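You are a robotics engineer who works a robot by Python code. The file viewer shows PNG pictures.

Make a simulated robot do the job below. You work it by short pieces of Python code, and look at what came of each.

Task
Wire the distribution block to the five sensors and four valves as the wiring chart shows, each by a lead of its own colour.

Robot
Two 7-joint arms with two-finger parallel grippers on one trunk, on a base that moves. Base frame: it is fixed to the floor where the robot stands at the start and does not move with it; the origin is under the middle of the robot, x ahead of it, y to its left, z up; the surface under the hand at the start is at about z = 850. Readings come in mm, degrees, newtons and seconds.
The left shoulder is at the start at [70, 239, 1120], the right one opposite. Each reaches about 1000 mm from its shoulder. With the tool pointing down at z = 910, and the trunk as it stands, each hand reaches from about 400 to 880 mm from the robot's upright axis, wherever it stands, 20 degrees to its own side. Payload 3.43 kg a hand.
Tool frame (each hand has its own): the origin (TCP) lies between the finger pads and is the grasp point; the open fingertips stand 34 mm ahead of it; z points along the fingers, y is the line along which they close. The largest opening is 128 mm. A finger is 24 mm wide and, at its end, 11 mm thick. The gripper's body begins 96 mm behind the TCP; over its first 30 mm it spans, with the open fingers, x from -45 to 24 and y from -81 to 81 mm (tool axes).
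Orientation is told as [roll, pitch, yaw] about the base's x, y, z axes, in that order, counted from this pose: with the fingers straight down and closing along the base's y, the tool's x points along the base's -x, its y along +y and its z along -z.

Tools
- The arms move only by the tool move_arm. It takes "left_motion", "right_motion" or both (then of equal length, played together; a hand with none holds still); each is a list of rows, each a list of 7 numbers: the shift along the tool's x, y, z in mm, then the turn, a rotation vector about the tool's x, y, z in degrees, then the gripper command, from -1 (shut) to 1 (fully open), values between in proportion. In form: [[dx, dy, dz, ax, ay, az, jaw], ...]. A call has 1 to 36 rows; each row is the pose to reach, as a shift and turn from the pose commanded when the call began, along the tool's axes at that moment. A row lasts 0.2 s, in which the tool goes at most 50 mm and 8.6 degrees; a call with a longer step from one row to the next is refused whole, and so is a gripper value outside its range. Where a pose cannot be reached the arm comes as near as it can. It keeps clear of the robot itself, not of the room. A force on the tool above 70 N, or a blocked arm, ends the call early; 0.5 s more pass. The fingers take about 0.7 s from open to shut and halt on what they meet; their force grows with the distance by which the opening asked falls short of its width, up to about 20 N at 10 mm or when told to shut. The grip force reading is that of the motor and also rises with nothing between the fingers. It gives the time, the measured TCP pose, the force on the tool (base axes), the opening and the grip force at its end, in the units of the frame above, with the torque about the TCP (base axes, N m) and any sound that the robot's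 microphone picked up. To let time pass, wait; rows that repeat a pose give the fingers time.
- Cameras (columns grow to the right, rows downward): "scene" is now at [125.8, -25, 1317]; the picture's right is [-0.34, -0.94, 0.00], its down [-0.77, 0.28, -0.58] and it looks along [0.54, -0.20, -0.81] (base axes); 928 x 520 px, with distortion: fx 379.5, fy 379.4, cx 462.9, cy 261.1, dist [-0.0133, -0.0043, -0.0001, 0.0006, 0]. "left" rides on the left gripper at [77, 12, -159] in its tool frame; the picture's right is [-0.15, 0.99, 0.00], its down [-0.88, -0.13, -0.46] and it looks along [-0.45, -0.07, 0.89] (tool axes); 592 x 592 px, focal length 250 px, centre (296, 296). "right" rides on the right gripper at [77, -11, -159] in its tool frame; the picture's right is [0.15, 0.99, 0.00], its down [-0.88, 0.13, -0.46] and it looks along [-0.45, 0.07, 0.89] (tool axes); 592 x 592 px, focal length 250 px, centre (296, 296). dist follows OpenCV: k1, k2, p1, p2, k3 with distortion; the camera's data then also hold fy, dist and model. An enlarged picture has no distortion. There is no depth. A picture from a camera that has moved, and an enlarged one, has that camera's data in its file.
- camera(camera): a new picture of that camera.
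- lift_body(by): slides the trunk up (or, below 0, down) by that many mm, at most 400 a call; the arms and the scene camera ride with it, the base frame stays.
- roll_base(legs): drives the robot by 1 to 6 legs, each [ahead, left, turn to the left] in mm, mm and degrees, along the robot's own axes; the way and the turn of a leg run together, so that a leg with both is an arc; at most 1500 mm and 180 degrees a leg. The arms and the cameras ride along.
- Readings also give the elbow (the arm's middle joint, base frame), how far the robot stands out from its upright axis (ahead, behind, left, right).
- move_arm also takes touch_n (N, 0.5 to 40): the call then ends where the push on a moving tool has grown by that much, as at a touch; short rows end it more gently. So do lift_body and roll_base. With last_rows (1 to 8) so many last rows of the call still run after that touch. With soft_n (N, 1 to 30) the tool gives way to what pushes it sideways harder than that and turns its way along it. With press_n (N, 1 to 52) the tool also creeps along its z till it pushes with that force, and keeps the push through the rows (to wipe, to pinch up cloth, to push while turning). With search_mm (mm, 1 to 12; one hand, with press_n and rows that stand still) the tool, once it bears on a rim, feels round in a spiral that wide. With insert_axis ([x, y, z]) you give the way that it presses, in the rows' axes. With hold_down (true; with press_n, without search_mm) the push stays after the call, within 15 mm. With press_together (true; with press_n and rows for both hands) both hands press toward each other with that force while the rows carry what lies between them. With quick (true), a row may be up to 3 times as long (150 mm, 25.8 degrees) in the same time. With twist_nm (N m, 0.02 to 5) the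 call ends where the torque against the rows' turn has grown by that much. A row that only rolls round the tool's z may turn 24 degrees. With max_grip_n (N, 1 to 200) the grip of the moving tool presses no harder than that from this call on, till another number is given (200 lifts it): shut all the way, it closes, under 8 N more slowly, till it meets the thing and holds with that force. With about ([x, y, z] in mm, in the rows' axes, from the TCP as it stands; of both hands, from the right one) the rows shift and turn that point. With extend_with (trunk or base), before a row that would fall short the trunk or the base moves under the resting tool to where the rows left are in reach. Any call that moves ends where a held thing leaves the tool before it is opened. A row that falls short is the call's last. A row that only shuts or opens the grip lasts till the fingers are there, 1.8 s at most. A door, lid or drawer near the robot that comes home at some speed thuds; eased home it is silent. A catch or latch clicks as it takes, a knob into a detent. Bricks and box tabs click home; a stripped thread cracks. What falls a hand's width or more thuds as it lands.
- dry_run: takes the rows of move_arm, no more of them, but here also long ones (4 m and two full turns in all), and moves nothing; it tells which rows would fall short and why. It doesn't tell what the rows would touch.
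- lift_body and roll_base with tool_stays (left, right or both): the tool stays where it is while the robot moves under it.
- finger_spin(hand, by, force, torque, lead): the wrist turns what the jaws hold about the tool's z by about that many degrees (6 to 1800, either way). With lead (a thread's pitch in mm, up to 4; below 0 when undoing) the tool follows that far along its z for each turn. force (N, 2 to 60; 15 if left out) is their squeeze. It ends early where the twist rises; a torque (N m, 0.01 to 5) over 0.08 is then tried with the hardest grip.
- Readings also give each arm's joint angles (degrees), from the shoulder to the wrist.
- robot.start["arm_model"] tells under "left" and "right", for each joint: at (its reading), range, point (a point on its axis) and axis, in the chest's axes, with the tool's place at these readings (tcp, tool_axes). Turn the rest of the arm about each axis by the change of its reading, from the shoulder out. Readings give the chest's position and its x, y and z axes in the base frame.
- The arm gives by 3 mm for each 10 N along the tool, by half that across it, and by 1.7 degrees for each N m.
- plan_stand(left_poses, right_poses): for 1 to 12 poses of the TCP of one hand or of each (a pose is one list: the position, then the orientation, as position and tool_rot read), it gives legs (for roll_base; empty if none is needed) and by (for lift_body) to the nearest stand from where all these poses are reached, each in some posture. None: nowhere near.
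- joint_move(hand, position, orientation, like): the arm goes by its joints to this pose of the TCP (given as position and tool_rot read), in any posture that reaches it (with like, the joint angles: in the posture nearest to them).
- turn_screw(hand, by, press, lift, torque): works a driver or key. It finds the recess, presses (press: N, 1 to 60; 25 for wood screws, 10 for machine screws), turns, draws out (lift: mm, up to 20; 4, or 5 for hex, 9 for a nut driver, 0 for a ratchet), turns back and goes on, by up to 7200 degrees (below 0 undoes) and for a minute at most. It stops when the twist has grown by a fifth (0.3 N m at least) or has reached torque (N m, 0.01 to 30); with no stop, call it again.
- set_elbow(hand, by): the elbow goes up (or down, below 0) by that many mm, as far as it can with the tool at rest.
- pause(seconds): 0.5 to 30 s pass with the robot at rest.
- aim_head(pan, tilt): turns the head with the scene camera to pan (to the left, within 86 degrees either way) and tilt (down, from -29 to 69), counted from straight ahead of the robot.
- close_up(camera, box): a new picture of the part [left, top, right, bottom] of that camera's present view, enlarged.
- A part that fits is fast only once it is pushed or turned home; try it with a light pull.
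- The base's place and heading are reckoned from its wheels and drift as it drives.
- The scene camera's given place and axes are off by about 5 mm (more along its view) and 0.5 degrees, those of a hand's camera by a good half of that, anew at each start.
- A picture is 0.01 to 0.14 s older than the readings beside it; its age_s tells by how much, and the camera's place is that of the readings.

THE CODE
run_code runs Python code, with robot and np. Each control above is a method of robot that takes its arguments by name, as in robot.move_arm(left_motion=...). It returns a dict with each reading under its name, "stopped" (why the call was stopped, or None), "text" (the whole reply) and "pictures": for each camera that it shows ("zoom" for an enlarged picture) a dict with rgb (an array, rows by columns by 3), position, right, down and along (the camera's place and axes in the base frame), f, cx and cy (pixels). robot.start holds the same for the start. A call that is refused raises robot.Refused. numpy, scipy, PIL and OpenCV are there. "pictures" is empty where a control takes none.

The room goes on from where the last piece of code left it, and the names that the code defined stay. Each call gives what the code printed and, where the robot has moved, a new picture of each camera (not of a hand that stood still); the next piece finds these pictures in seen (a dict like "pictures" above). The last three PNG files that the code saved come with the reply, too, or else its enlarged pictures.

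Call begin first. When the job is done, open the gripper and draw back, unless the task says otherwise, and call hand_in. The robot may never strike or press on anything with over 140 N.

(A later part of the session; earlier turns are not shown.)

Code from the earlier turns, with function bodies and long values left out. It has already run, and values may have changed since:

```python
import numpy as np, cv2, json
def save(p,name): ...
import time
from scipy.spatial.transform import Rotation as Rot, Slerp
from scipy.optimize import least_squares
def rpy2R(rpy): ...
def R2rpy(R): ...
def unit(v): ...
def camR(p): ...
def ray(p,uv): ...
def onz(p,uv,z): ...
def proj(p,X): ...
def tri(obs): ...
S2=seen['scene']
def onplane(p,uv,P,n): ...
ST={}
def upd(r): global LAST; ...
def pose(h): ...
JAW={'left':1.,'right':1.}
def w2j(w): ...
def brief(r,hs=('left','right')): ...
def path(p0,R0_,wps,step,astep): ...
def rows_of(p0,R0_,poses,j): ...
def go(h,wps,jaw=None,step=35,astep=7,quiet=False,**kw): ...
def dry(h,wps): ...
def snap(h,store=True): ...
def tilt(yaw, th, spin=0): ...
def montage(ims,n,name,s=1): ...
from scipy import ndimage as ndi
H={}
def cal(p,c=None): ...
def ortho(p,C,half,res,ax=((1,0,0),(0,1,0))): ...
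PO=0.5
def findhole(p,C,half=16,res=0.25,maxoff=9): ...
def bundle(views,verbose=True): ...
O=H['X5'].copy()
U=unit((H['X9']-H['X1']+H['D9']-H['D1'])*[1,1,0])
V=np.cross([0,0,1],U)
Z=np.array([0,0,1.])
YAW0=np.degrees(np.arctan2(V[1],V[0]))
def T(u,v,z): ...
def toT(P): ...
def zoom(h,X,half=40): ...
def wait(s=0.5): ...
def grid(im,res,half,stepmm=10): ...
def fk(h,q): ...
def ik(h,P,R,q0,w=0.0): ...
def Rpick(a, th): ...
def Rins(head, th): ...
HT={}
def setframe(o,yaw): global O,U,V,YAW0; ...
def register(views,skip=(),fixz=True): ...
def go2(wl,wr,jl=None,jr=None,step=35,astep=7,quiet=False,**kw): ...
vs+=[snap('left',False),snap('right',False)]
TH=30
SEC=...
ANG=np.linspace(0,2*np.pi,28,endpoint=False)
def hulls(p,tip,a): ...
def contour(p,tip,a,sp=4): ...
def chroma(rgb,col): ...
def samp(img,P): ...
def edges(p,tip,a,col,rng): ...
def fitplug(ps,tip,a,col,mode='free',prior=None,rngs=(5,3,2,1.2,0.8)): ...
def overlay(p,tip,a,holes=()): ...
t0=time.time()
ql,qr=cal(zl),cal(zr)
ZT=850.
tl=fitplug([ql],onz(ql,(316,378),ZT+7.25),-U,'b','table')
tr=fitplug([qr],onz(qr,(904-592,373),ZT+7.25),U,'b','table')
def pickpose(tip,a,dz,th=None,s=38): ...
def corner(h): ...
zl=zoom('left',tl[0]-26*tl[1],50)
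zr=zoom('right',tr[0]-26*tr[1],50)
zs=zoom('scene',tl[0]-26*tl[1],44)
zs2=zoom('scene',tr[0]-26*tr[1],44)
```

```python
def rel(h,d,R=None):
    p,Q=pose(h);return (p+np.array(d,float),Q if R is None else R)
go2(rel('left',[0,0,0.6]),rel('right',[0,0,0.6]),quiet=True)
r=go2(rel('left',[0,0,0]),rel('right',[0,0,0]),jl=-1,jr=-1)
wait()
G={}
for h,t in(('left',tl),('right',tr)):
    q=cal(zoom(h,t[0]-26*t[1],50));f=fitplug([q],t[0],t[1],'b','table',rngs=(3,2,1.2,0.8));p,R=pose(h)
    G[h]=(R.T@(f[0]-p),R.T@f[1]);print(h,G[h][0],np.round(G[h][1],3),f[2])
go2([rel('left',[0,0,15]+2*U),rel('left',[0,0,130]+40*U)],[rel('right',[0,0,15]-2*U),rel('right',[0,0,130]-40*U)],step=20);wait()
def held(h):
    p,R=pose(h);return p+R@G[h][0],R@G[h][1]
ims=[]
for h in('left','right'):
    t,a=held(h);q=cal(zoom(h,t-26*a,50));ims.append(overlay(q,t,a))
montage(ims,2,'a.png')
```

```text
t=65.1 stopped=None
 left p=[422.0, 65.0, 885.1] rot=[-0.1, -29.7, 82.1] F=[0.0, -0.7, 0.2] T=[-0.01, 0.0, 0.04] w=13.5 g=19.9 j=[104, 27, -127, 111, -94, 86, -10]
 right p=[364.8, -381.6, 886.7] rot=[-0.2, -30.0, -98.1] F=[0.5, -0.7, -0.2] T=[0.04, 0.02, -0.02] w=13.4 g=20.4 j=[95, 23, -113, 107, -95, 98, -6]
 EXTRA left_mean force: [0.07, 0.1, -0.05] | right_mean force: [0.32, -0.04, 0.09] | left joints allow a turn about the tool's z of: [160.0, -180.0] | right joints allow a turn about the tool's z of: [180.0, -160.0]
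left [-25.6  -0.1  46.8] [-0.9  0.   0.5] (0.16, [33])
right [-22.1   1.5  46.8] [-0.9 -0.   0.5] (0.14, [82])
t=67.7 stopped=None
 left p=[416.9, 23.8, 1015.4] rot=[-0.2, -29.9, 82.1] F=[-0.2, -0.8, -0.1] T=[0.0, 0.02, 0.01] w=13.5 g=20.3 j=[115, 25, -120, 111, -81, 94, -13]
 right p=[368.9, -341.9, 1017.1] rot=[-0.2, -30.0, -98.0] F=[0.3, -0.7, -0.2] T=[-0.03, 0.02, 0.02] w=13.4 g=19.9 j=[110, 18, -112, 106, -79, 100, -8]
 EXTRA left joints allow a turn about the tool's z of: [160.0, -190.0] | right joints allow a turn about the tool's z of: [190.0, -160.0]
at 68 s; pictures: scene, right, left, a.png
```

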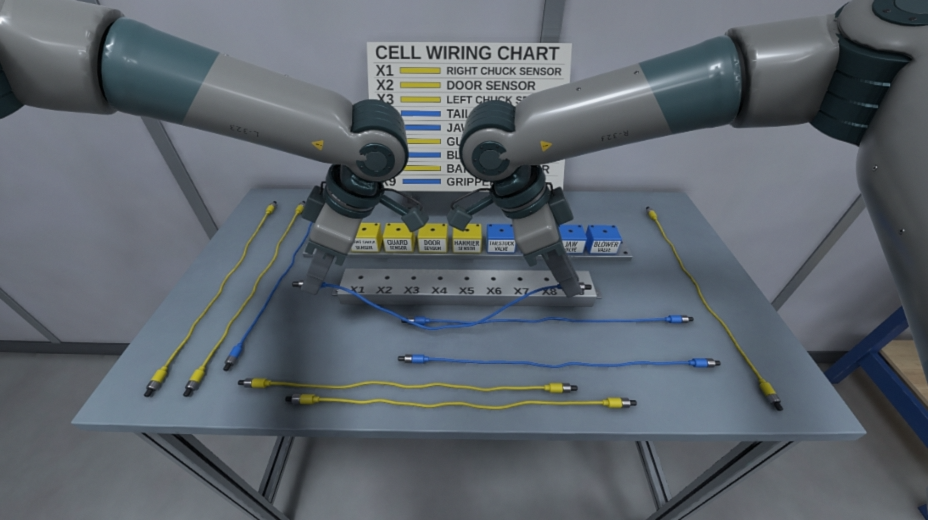

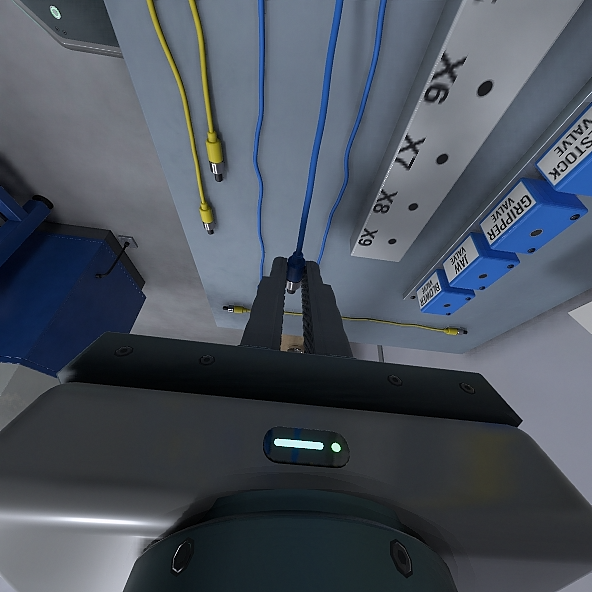

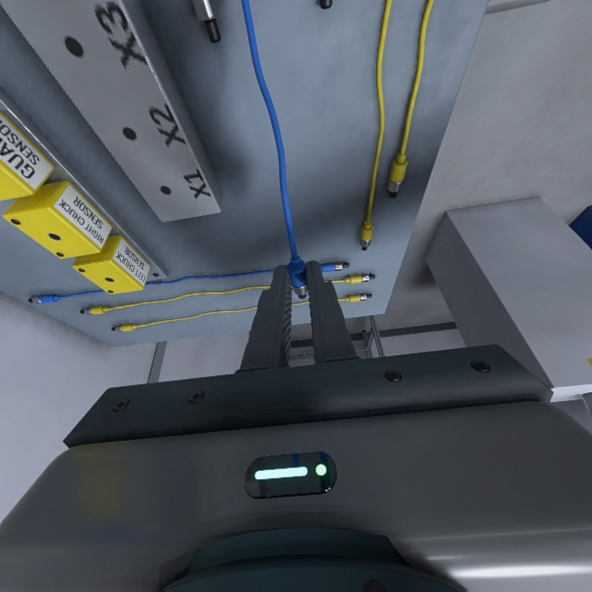

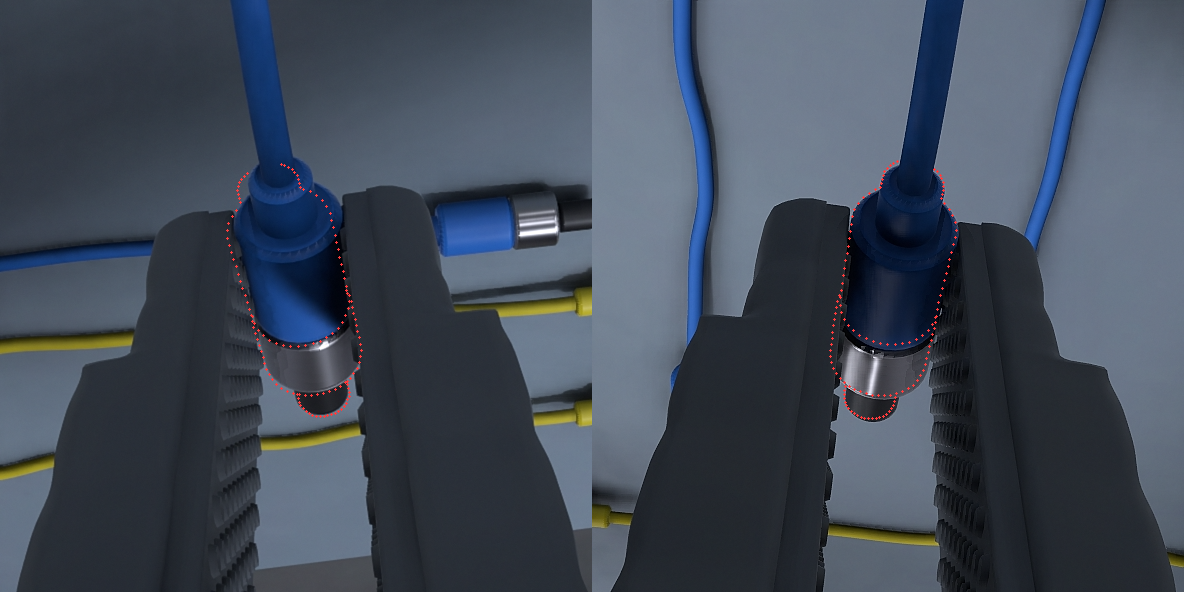

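```python
def align(a,b):
    a=unit(a);b=unit(b);c=np.cross(a,b);s=np.linalg.norm(c)
    return np.eye(3) if s<1e-9 else Rot.from_rotvec(c/s*np.arctan2(s,a@b)).as_matrix()
def inspose(h,tip,head):
    R=Rins(YAW0+head,TH);R=align(R@G[h][1],-Z)@R
    return np.array(tip)-R@G[h][0],R
for h in G: G[h]=(G[h][0],np.array([-np.cos(np.radians(TH)),0,np.sin(np.radians(TH))]))
wl=inspose('left',T(-130,-60,1000),-40);wr=inspose('right',T(130,-60,1000),40)
print(dry('left',wl),dry('right',wr))
r=go2(wl,wr,astep=5);wait()
```

```text
every row is in reach every row is in reach
t=72.9 stopped=None
 left p=[447.1, -57.5, 1045.5] rot=[0.2, 60.3, 132.5] F=[-1.0, -0.4, -0.9] T=[-0.01, 0.01, 0.03] w=13.5 g=19.9 j=[91, 60, -96, 135, -142, 42, 59]
 right p=[403.3, -348.2, 1043.2] rot=[0.4, 60.4, -147.1] F=[-0.2, 0.4, -0.2] T=[0.02, -0.01, 0.02] w=13.4 g=20.5 j=[86, 61, -91, 136, -142, 43, 57]
 EXTRA left joints allow a turn about the tool's z of: [260.0, -190.0] | right joints allow a turn about the tool's z of: [190.0, -260.0]
at 73 s; pictures: scene, right, left
```

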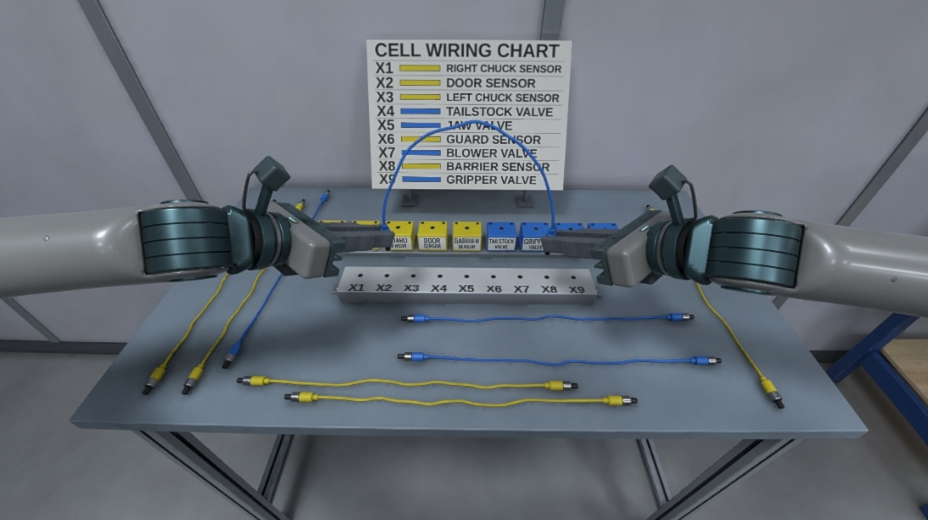

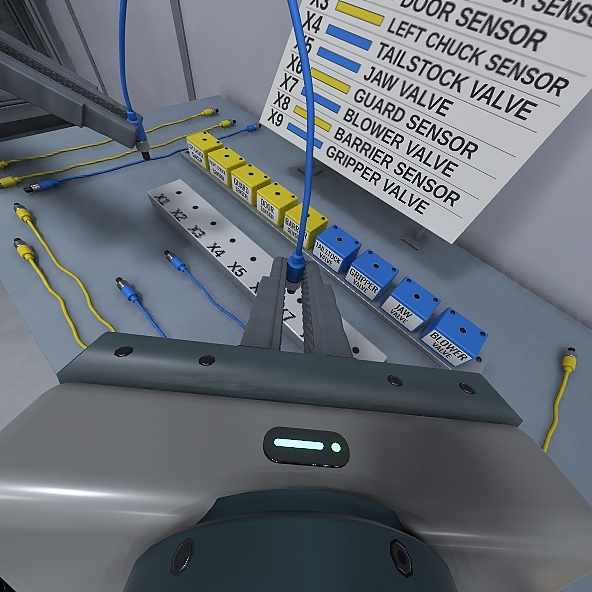

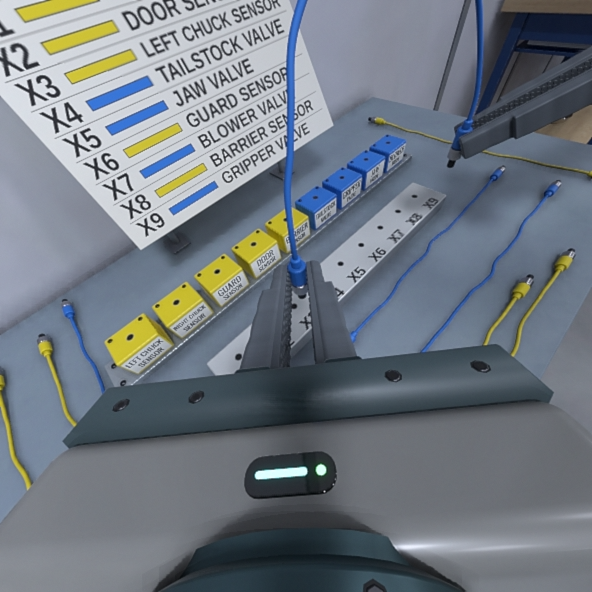

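```python
OTH={'left':'right','right':'left'}
def crop(im,c,half=150):
    x=int(np.clip(c[0],half,im.shape[1]-half));y=int(np.clip(c[1],half,im.shape[0]-half))
    return cv2.resize(im[y-half:y+half,x-half:x+half],(450,450),interpolation=cv2.INTER_CUBIC)
def measure(h,col,cams=None,rngs=(4,3,2,1.2,0.8),store=True):
    t,a=held(h);cams=cams or [h,OTH[h]]
    qs=[cal(zoom(c,t-26*a,50 if c!='scene' else 44)) for c in cams]
    p,R=pose(h)
    f=fitplug(qs,t,a,col,rngs=rngs,prior=lambda t_,b_:[(R.T@b_)[1]*30])
    g=(R.T@(f[0]-p),R.T@f[1])
    print(h,'tip in tool',g[0],'pivot %.1f side %.1f'%(np.degrees(np.arctan2(g[1][2],-g[1][0])),np.degrees(np.arcsin(g[1][1]))),f[2],'tip T',toT(f[0]))
    if store: G[h]=g
    return [crop(overlay(q,f[0],f[1]),proj(q,f[0]-26*f[1]),200) for q in qs]
ims=measure('left','b')+measure('right','b')
montage(ims,4,'a.png',0.8)
pl,pr_,ps_=cal(snap('left',False)),cal(snap('right',False)),snap('scene',False)
print('chart BL',toT(tri([(pl,(139,249)),(ps_,(372,189))])[0]),'BR',toT(tri([(pl,(333,125)),(pr_,(451,244)),(ps_,(563,190))])[0]))
print('chart TL',toT(tri([(S2,(457,163)),(ps_,(366,40))])[0]),'TR',toT(tri([(S2,(685,168)),(ps_,(573,41))])[0]))
```

```text
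left tip in tool [-24.3  -1.1  47.2] pivot 28.2 side -0.6 (0.13, [40, 98]) tip T [-128.8  -58.  1000.7]
right tip in tool [-24.3   2.4  47.4] pivot 30.0 side -0.1 (0.11, [90, 33]) tip T [130.7 -61.6 998.6]
chart BL [-211.8  210.3  952.1] BR [211.3 200.4 955.7]
chart TL [-200.4  322.2 1227.9] TR [ 213.6  329.3 1223.7]
at 73 s; pictures: a.png
```

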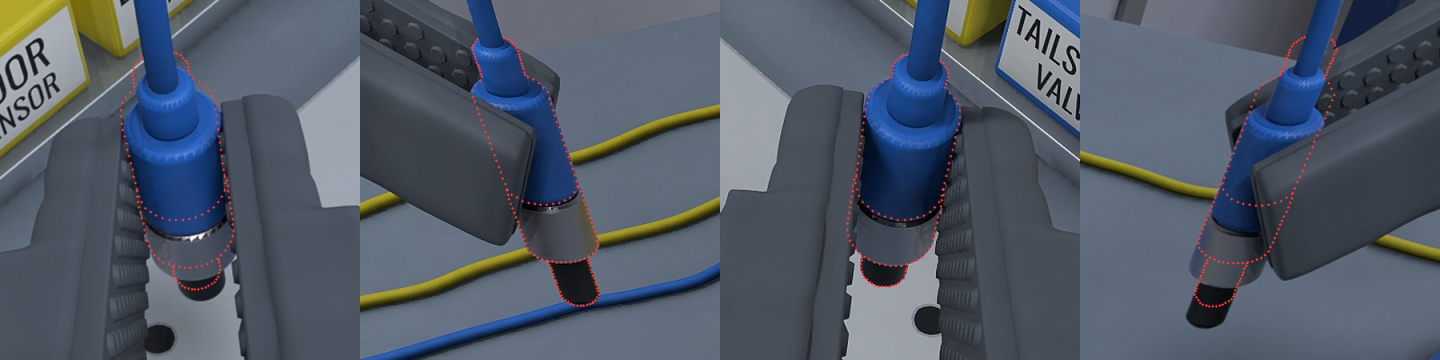

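```python
G['left']=(np.array([-23.5,-0.5,47.5]),G['left'][1]);G['right']=(np.array([-23.5,1.5,47.]),G['right'][1])
for h in G: G[h]=(G[h][0],np.array([-np.cos(np.radians(TH)),0,np.sin(np.radians(TH))]))
def ringhole(p,C,rng=8,res=0.2,r=4.55):
    half=rng+7
    im,X,uv=ortho(p,C,half,res)
    g=cv2.GaussianBlur(np.log(im.max(2).astype(np.float32)+10),(0,0),1.2)
    gy,gx=np.gradient(g);n=g.shape[0];m=int(rng/res);c0=n//2
    sc=np.zeros((2*m+1,2*m+1));an=np.linspace(0,2*np.pi,48,endpoint=False)
    for t in an:
        rad=np.clip((gx*np.cos(t)+gy*np.sin(t))/0.08,-0.3,1)
        sc+=cv2.getRectSubPix(rad.astype(np.float32),(2*m+1,2*m+1),(c0+r/res*np.cos(t),c0+r/res*np.sin(t)))
    sc=cv2.GaussianBlur(sc/len(an),(0,0),0.8);j,i=np.unravel_index(sc.argmax(),sc.shape)
    w=np.clip(sc-0.85*sc.max(),0,None);jj,ii=np.mgrid[:2*m+1,:2*m+1];w*=((jj-j)**2+(ii-i)**2<64)
    return np.array(C)+[((w*ii).sum()/w.sum()-m)*res,((w*jj).sum()/w.sum()-m)*res,0],float(sc.max())
def anchor(q,Cmodel,Cseen):
    q=dict(q);q['position']=np.array(q['position'])+(np.array(Cmodel)-Cseen);return q
def look(h,key,col,cams=None,rngs=(5,3,2,1.2,0.8),name='a.png'):
    t,a=held(h);cams=cams or [h,OTH[h],'scene'];qs=[];info=[];allq=[]
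    for c in cams:
        q=cal(zoom(c,(t-26*a)*0.6+H[key]*0.4,50 if c!='scene' else 44))
        Cs,s=ringhole(q,H[key],rng=8 if c!='scene' else 12)
        info.append((c,np.round(toT(Cs)-HT[key],1)[:2].tolist(),round(s,2)))
        if s>0.42: q=anchor(q,H[key],Cs);qs.append(q)
        allq.append(q)
    f=fitplug(qs,t,a,col,rngs=rngs)
    off=f[0]-H[key];p,R=pose(h)
    print(h,key,info,'\n   off uvz',np.array([off@U,off@V,off[2]]),'tilt uv',np.degrees([f[1]@U,f[1]@V]),f[2],'in tool',R.T@(f[0]-p))
    montage([crop(overlay(q,f[0],f[1],[H[key]]),proj(q,(f[0]-20*f[1])*0.7+H[key]*0.3),200 if q['hand']==h else 150) for q in allq],3,name)
    return f[0],f[1]
wl=[inspose('left',T(-20,-20,980),-35),inspose('left',H['X5']+22*Z,-35)]
wr=[inspose('right',T(222,100,985),55),inspose('right',H['D8']+22*Z,55)]
print(dry('left',wl),dry('right',wr))
r=go2(wl,wr,step=25);wait()
fr=look('right','D8','b',name='a.png');fl=look('left','X5','b',name='b.png')
```

```text
every row is in reach every row is in reach
t=77.1 stopped=None
 left p=[485.0, -192.8, 949.4] rot=[-0.5, 59.8, 136.7] F=[0.2, 0.4, -0.7] T=[0.01, 0.03, 0.0] w=13.5 g=19.5 j=[77, 36, -94, 122, -162, 55, 73]
 right p=[580.4, -468.3, 972.6] rot=[0.3, 59.9, -132.2] F=[0.2, -0.3, -1.8] T=[0.01, 0.03, 0.01] w=13.4 g=19.7 j=[81, 53, -90, 84, -53, 31, -50]
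 EXTRA left joints allow a turn about the tool's z of: [250.0, -180.0] | right joints allow a turn about the tool's z of: [290.0, -130.0]
right D8 [('right', [0.3, 2.9], 0.98), ('left', [-4.5, -0.8], 1.0), ('scene', [5.4, 5.1], 1.0)] 
   off uvz [-1.4 -0.3 20. ] tilt uv [ 0.3 -0. ] (0.13, [94, 90, 68]) in tool [-24.8  -0.3  46.3]
left X5 [('left', [-1.5, 0.9], 0.99), ('right', [-0.9, 1.5], 0.99), ('scene', [2.1, 4.7], 1.0)] 
   off uvz [-1.1 -1.7 20.5] tilt uv [-1.4 -1.1] (0.12, [89, 94, 53]) in tool [-25.4   0.2  48.1]
at 78 s; pictures: scene, right, left, a.png, b.png
```

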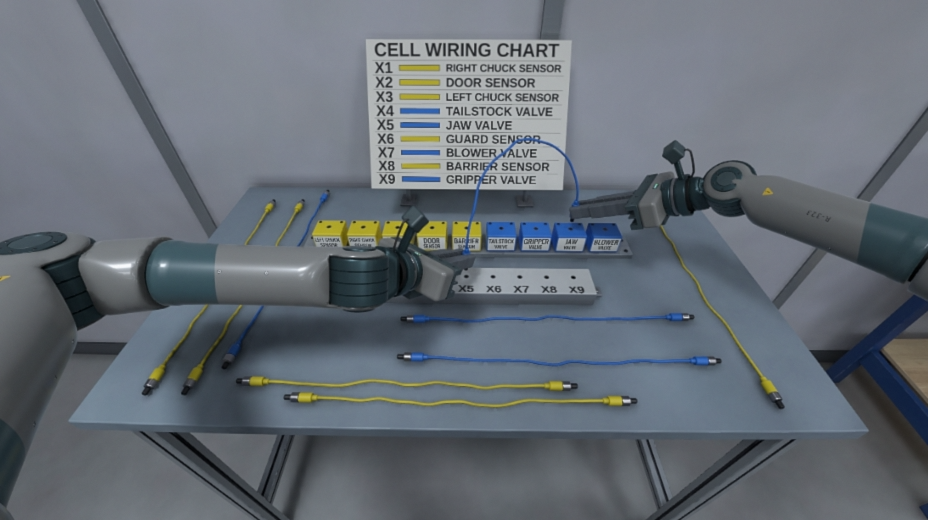

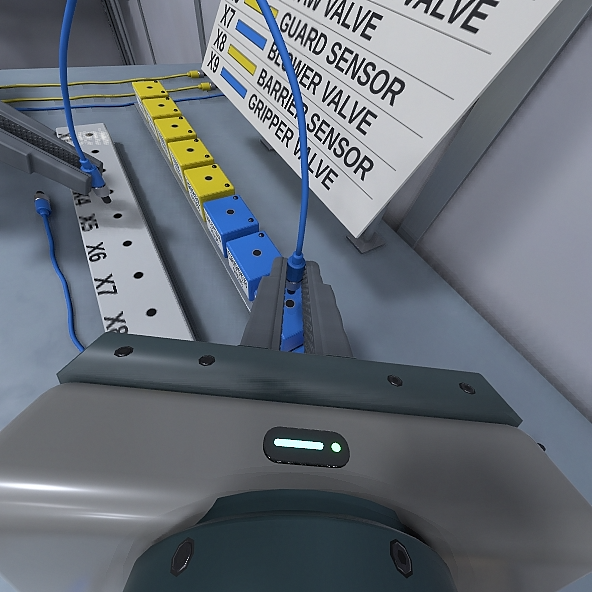

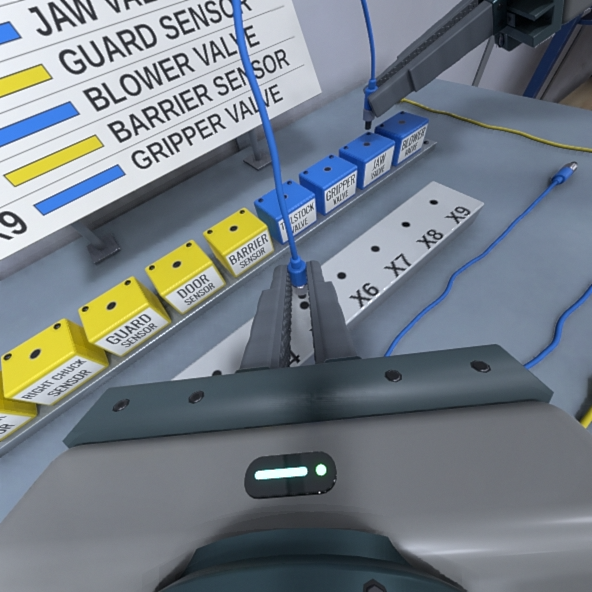

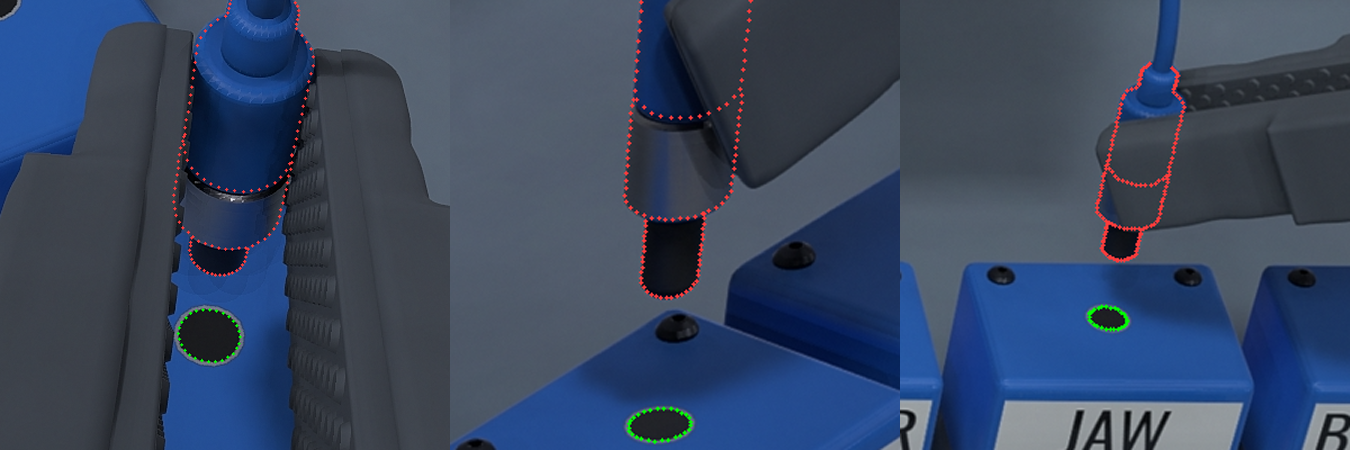

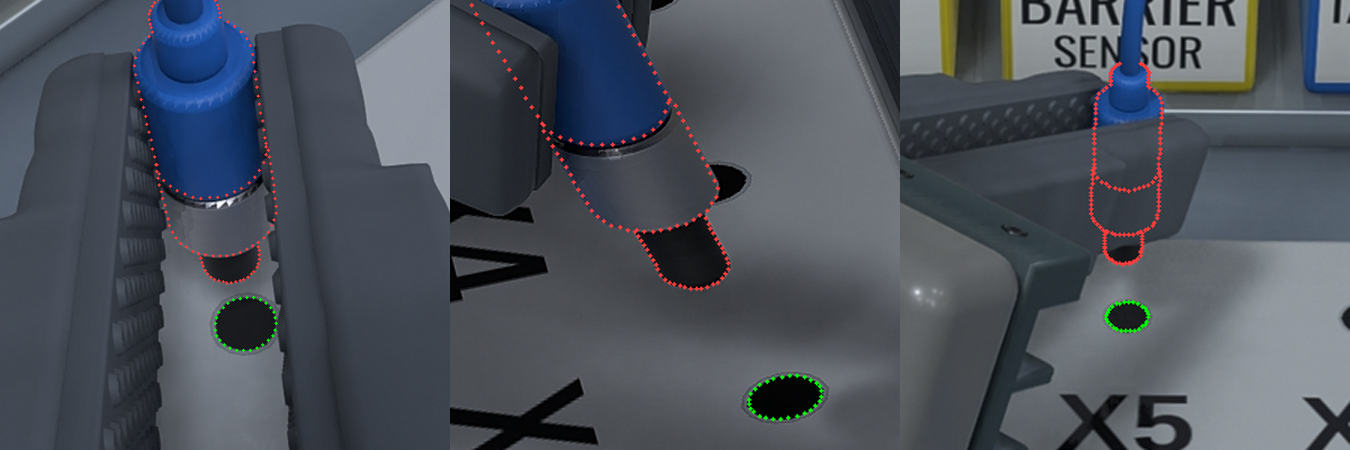

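```python
def setG(h,f):
    p,R=pose(h);G[h]=(R.T@(f[0]-p),R.T@f[1])
def tipto(h,tip,fix=True):
    p,R=pose(h)
    if fix: R=align(R@G[h][1],-Z)@R
    return np.array(tip)-R@G[h][0],R
def offs(h,key):
    o=held(h)[0]-H[key];return np.array([o@U,o@V,o[2]])
setG('right',fr);setG('left',fl)
go('right',tipto('right',H['D8']+4*Z),step=6);wait();print(offs('right','D8'))
fr=look('right','D8','b',cams=['left','scene'],rngs=(2,1.2,0.8))
```

```text
t=78.6 stopped=None
 right p=[580.4, -470.5, 957.1] rot=[-0.3, 60.2, -132.8] F=[-0.2, -0.3, -0.6] T=[-0.01, 0.0, 0.02] w=13.4 g=20.8 j=[78, 52, -89, 83, -52, 30, -52]
 EXTRA right joints allow a turn about the tool's z of: [290.0, -130.0]
[0.6 0.3 4.6]
right D8 [('left', [-4.5, -0.7], 0.85), ('scene', [5.5, 5.0], 0.8)] 
   off uvz [-0.2 -0.2  3.8] tilt uv [-0.3 -0.2] (0.12, [88, 67]) in tool [-25.3  -1.1  47. ]
at 79 s; pictures: scene, right, a.png
```

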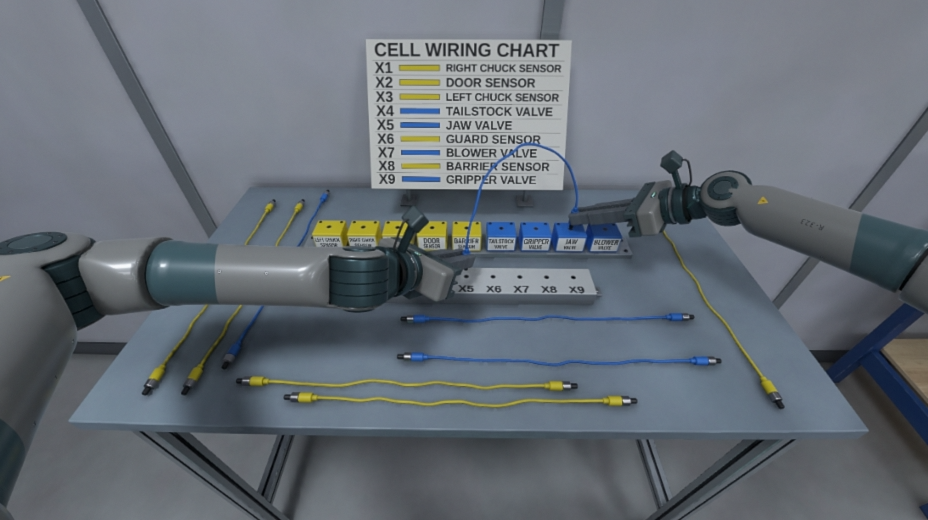

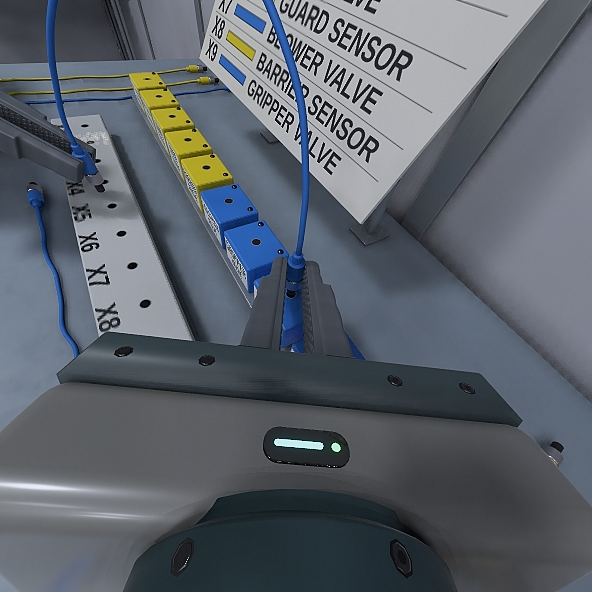

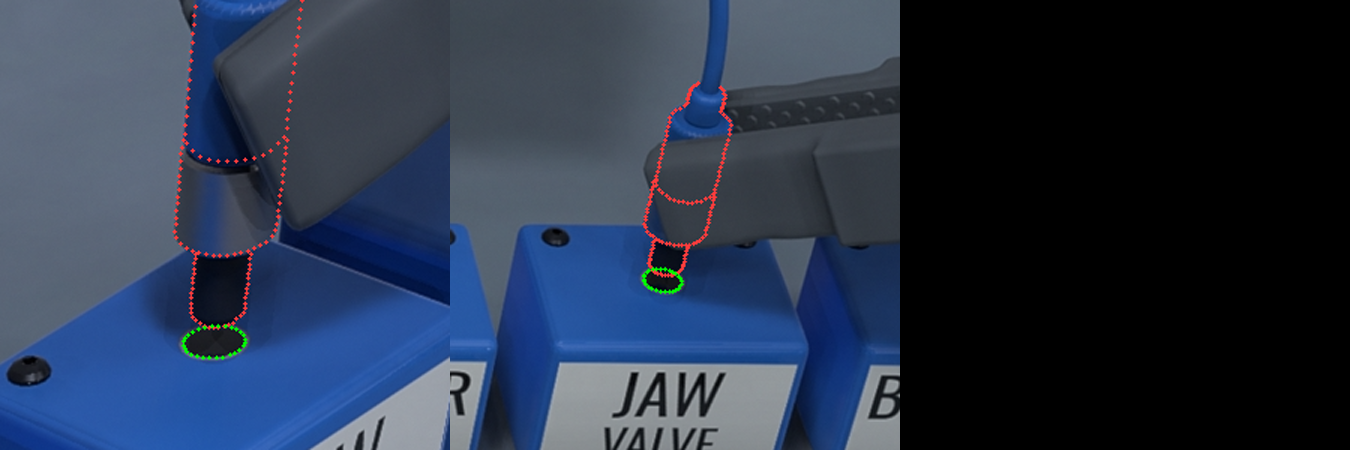

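```python
setG('right',fr)
r=go('right',tipto('right',H['D8']-13*Z,fix=False),step=1,touch_n=6);print(offs('right','D8'))
r=wait();brief(r,('right',));print(offs('right','D8'))
def view(h,key,cams=None,name='a.png',half=30):
    ims=[]
    for c in cams or [h,OTH[h],'scene']:
        q=cal(zoom(c,H[key]+15*Z,50 if c!='scene' else 44));ims.append(crop(q['rgb'],proj(q,H[key]+15*Z),200 if c==h else 150))
    montage(ims,3,name)
view('right','D8')
```

```text
t=82.7 stopped=stopped in row 15 (right hand): the force on the tool changed by as much as was asked; the commanded pose now lies on the row's line, as far along as the tool got
 right p=[579.4, -470.3, 945.3] rot=[-0.5, 60.4, -132.8] F=[-0.3, 0.1, 2.4] T=[0.02, 0.0, 0.02] w=13.4 g=20.0 j=[77, 52, -88, 82, -52, 30, -54]
 EXTRA right joints allow a turn about the tool's z of: [290.0, -130.0] | stopped in row 15 (right hand): the force on the tool changed by as much as was asked; the commanded pose now lies on the row's line, as far along as the tool got
[-0.4 -1.5 -7.8]
t=83.3 stopped=None
 right p=[579.4, -470.3, 945.3] rot=[-0.5, 60.4, -132.8] F=[0.1, -0.7, 1.2] T=[-0.02, -0.04, 0.0] w=13.4 g=20.0 j=[77, 52, -88, 82, -52, 30, -54]
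 EXTRA left_mean force: [-0.16, 0.19, -0.34] | right_mean force: [0.43, -0.76, 1.27]
[-0.4 -1.5 -7.8]
at 83 s; pictures: scene, right, a.png
```

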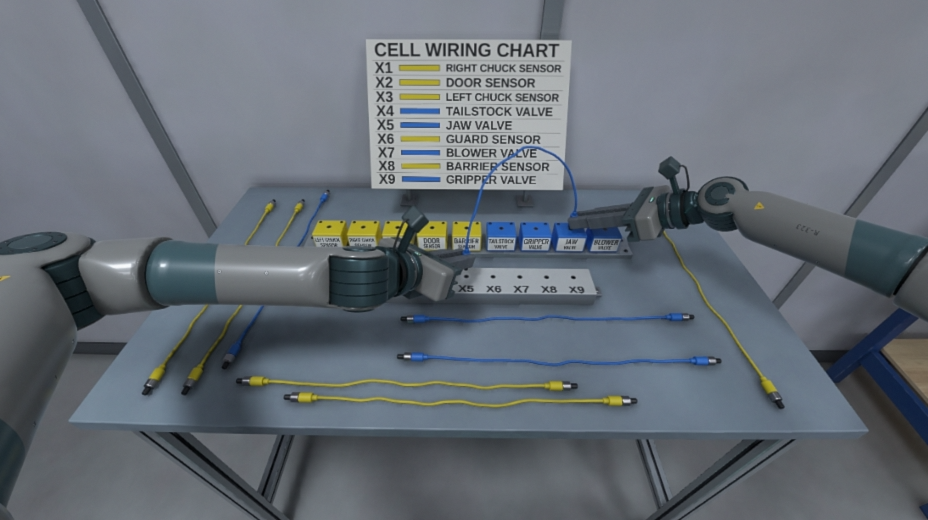

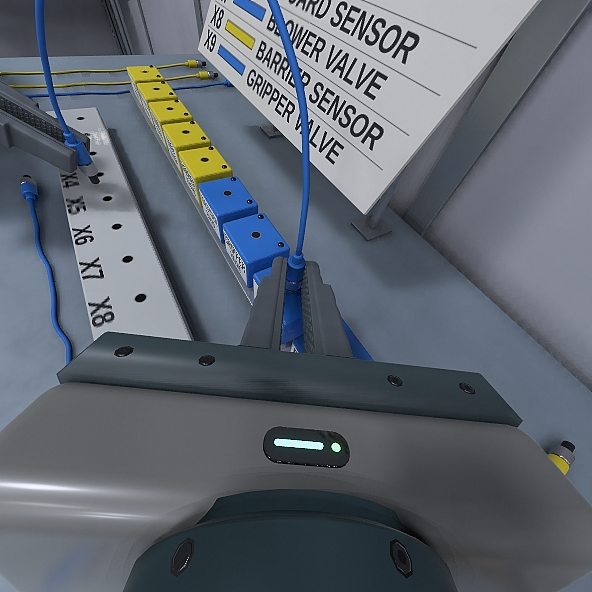

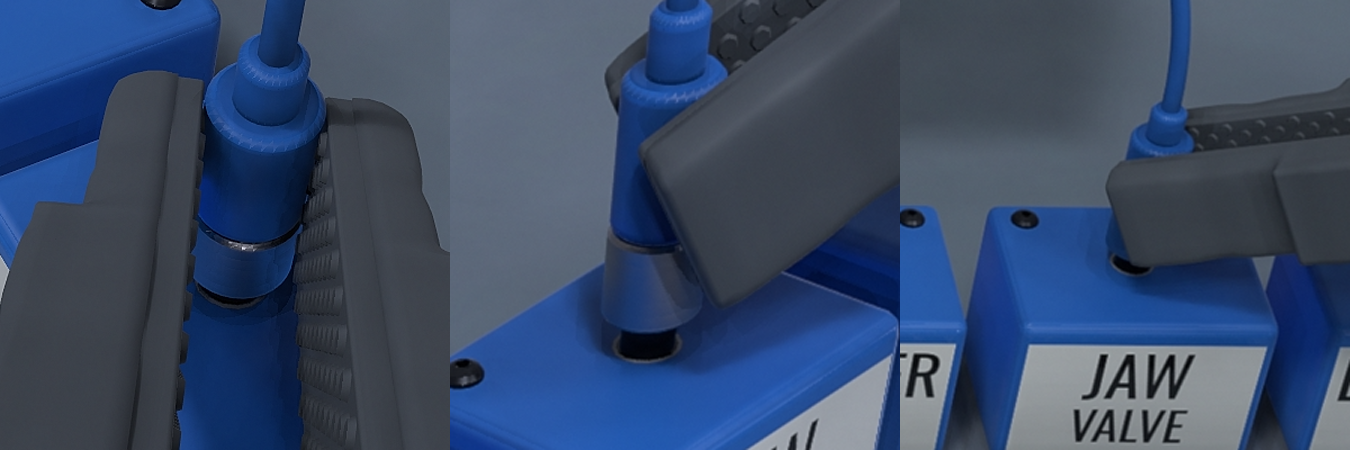

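```python
for i in range(4):
    r=go('right',rel('right',[0,0,-2]),step=0.7,touch_n=18);print(offs('right','D8'))
    if r['stopped'] or r['right_force'][2]>18 or 'click' in r['text']: break
r=wait();brief(r,('right',));print(offs('right','D8'))
view('right','D8')
```

```text
t=84.1 stopped=None
 right p=[579.3, -470.3, 945.2] rot=[-0.4, 60.4, -132.6] F=[-0.3, -0.1, 4.8] T=[0.07, -0.04, 0.0] w=13.4 g=19.9 j=[76, 52, -88, 82, -52, 30, -54]
 EXTRA right joints allow a turn about the tool's z of: [290.0, -130.0]
[-0.4 -1.6 -7.9]
t=84.9 stopped=None
 right p=[579.2, -470.4, 945.1] rot=[-0.3, 60.7, -132.6] F=[-0.8, 0.2, 6.7] T=[0.13, -0.09, 0.03] w=13.4 g=20.0 j=[76, 52, -88, 82, -51, 30, -54]
 EXTRA right joints allow a turn about the tool's z of: [290.0, -130.0]
[-0.5 -1.5 -7.8]
t=85.7 stopped=None
 right p=[580.6, -470.8, 945.0] rot=[-0.3, 60.8, -132.6] F=[-2.0, -0.2, 9.0] T=[0.15, -0.09, 0.03] w=13.4 g=19.6 j=[76, 52, -87, 82, -51, 30, -55]
 EXTRA right joints allow a turn about the tool's z of: [290.0, -130.0]
[-0.3 -0.  -7.9]
t=86.5 stopped=None
 right p=[579.3, -470.9, 944.4] rot=[-0.1, 61.0, -132.6] F=[-2.2, -0.4, 10.6] T=[0.23, -0.12, 0.04] w=13.4 g=19.9 j=[76, 52, -87, 82, -51, 30, -55]
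 EXTRA right joints allow a turn about the tool's z of: [290.0, -130.0]
[-0.1 -1.1 -8.4]
t=87.0 stopped=None
 right p=[579.3, -471.0, 944.3] rot=[-0.1, 61.0, -132.7] F=[-2.8, -0.9, 11.0] T=[0.23, -0.12, 0.05] w=13.4 g=19.6 j=[76, 52, -87, 82, -51, 30, -55]
 EXTRA left_mean force: [-0.22, 0.04, 0.16] | right_mean force: [-2.3, -0.41, 10.91]
[ 0.  -1.  -8.5]
at 87 s; pictures: scene, a.png
```

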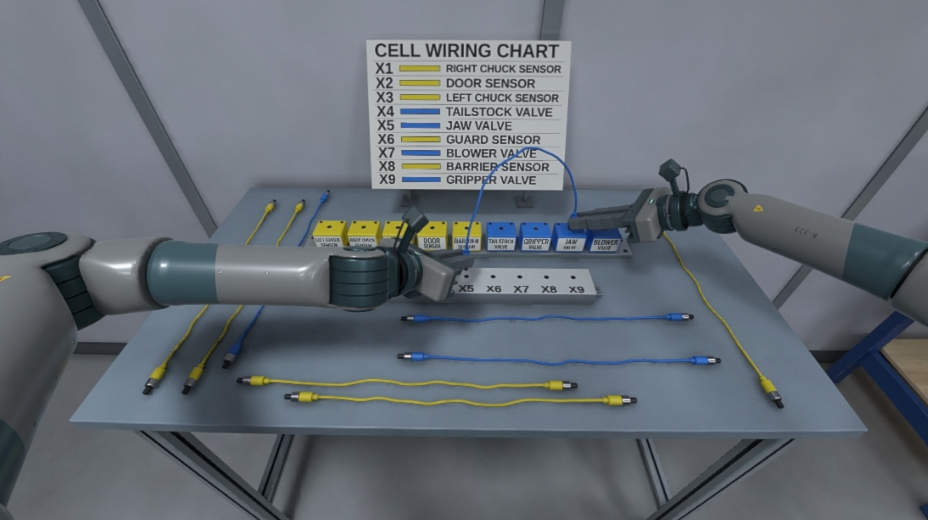

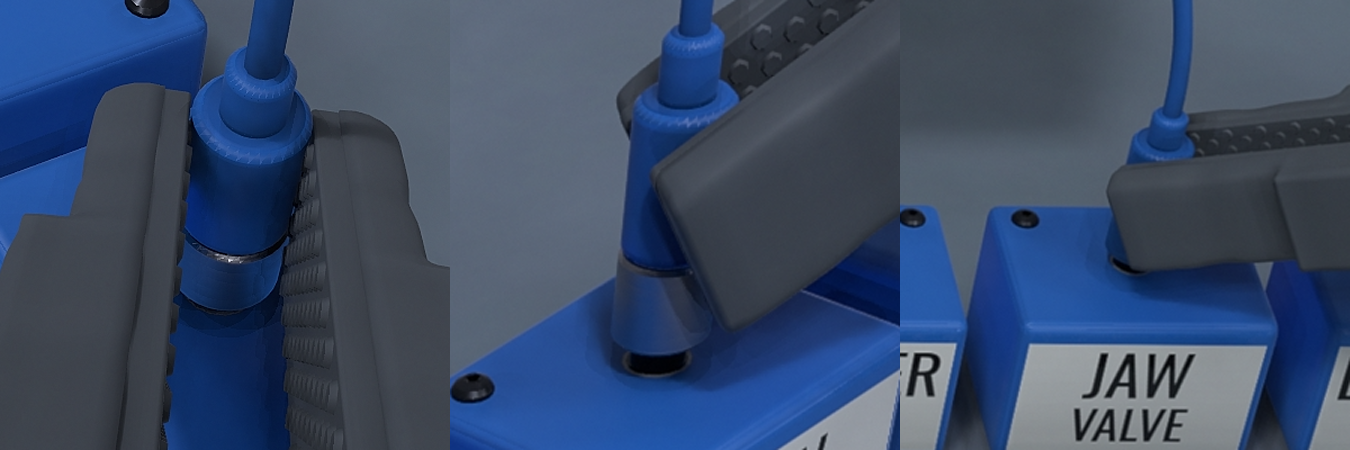

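```python
for i in range(7):
    F=np.array(ST['right_force']);d=np.r_[np.clip(F[:2]*0.2,-0.6,0.6),-2]
    r=go('right',rel('right',d),step=0.8,quiet=True)
    print(offs('right','D8'),r['right_force'],r['right_wrist_torque'],[l for l in r['text'].split('\n') if 'sound' in l or 'click' in l or 'heard' in l])
    if r['stopped'] or r['right_force'][2]>24 or 'click' in r['text']: break
r=wait();brief(r,('right',));print(offs('right','D8'))
view('right','D8')
```

```text
[  0.7  -0.8 -12.9] [-2.2, -0.5, 9.2] [0.22, -0.08, 0.06] ['heard: snap']
[ -0.4   0.  -12.7] [1.0, 0.0, 8.8] [0.21, -0.15, -0.06] []
[ -0.2   0.2 -12.8] [1.0, 0.8, 13.4] [0.26, -0.22, -0.03] []
[ -0.4   0.2 -12.7] [-0.1, 0.7, 16.4] [0.34, -0.22, 0.03] []
[ -0.6   0.1 -12.8] [-0.6, 0.0, 19.6] [0.34, -0.3, 0.01] []
[ -1.3  -0.7 -14. ] [0.2, 1.3, 21.6] [0.49, -0.38, 0.02] []
[ -2.    0.  -14.1] [-1.6, -1.0, 22.6] [0.45, -0.4, 0.01] []
t=92.9 stopped=None
 right p=[579.8, -469.6, 938.0] rot=[0.4, 62.1, -132.5] F=[-1.2, -0.5, 22.5] T=[0.47, -0.43, 0.03] w=13.7 g=20.1 j=[74, 52, -85, 81, -50, 30, -57]
 EXTRA left_mean force: [-0.54, 0.33, -0.16] | right_mean force: [-1.42, -0.82, 22.13]
[ -2.    0.  -14.2]
at 93 s; pictures: scene, right, a.png
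```

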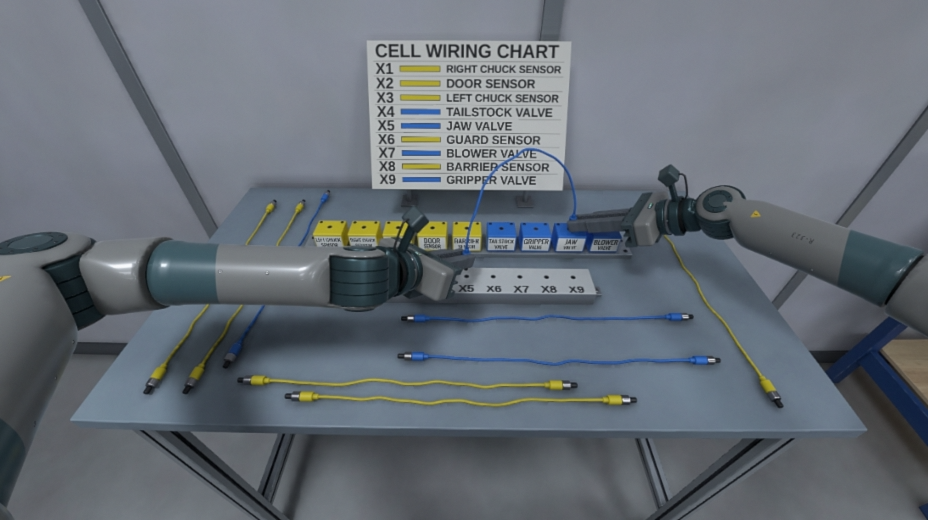

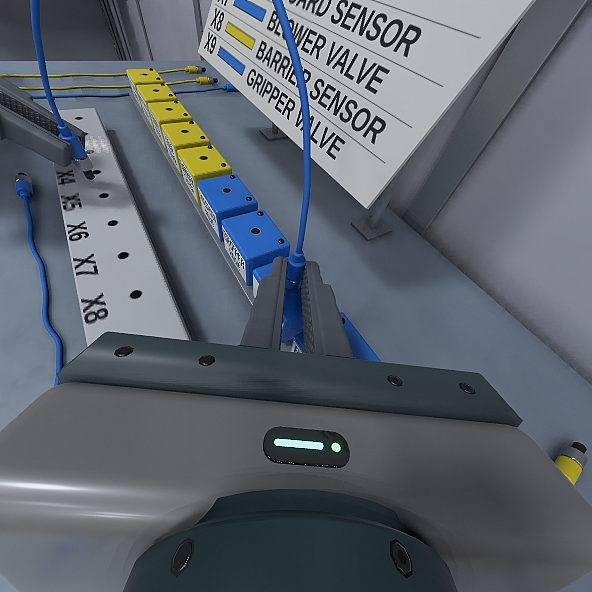

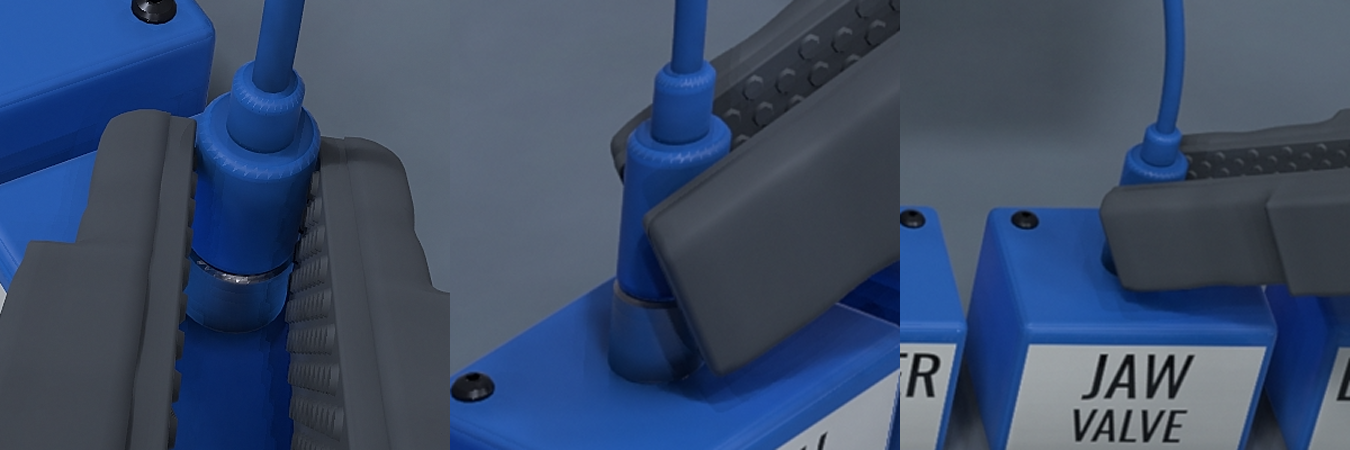

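```python
def heard(r): return [l for l in r['text'].split('\n') if l.startswith('heard')]
def meanF(h):
    r=wait();k=h+'_mean force'
    return np.array(r[k] if k in r else r[h+'_force'],float)
def settle(h,Fz=0.,tol=1.0,n=8,key=None):
    for i in range(n):
        F=meanF(h)
        if abs(F[2]-Fz)<tol and np.abs(F[:2]).max()<1.5: break
        d=np.r_[np.clip(F[:2]*0.25,-0.8,0.8),np.clip((F[2]-Fz)*0.55,-6,6)]
        r=go(h,rel(h,d),step=1.5,quiet=True)
        if heard(r): print(heard(r))
    else: F=meanF(h)
    print(' settle',h,'F',F,'off',offs(h,key) if key else '',i)
    return F
settle('right',0,key='D8');settle('right',-3.5,key='D8');view('right','D8');settle('right',0,key='D8')
r=go('right',rel('right',[0,0,0]),jaw=w2j(28));wait()
view('right','D8',name='b.png')
```

```text
settle right F [ 1.  -0.6 -0.7] off [ -1.8  -0.  -14.7] 7
 settle right F [-0.2 -0.3 -3.5] off [ -1.8  -0.1 -14.7] 1
 settle right F [-0.1 -0.4 -0.3] off [ -1.8  -0.  -14.7] 4
t=111.1 stopped=None
 right p=[580.7, -470.6, 938.4] rot=[-0.8, 60.1, -133.1] F=[-0.1, -0.3, -0.2] T=[0.02, -0.02, 0.02] w=28.5 g=0.1 j=[76, 52, -87, 82, -52, 30, -54]
 EXTRA left_mean force: [0.3, 0.2, -0.12] | right_mean force: [-0.02, 0.12, -0.04] | right joints allow a turn about the tool's z of: [290.0, -130.0]
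at 112 s; pictures: scene, right, a.png, b.png
```

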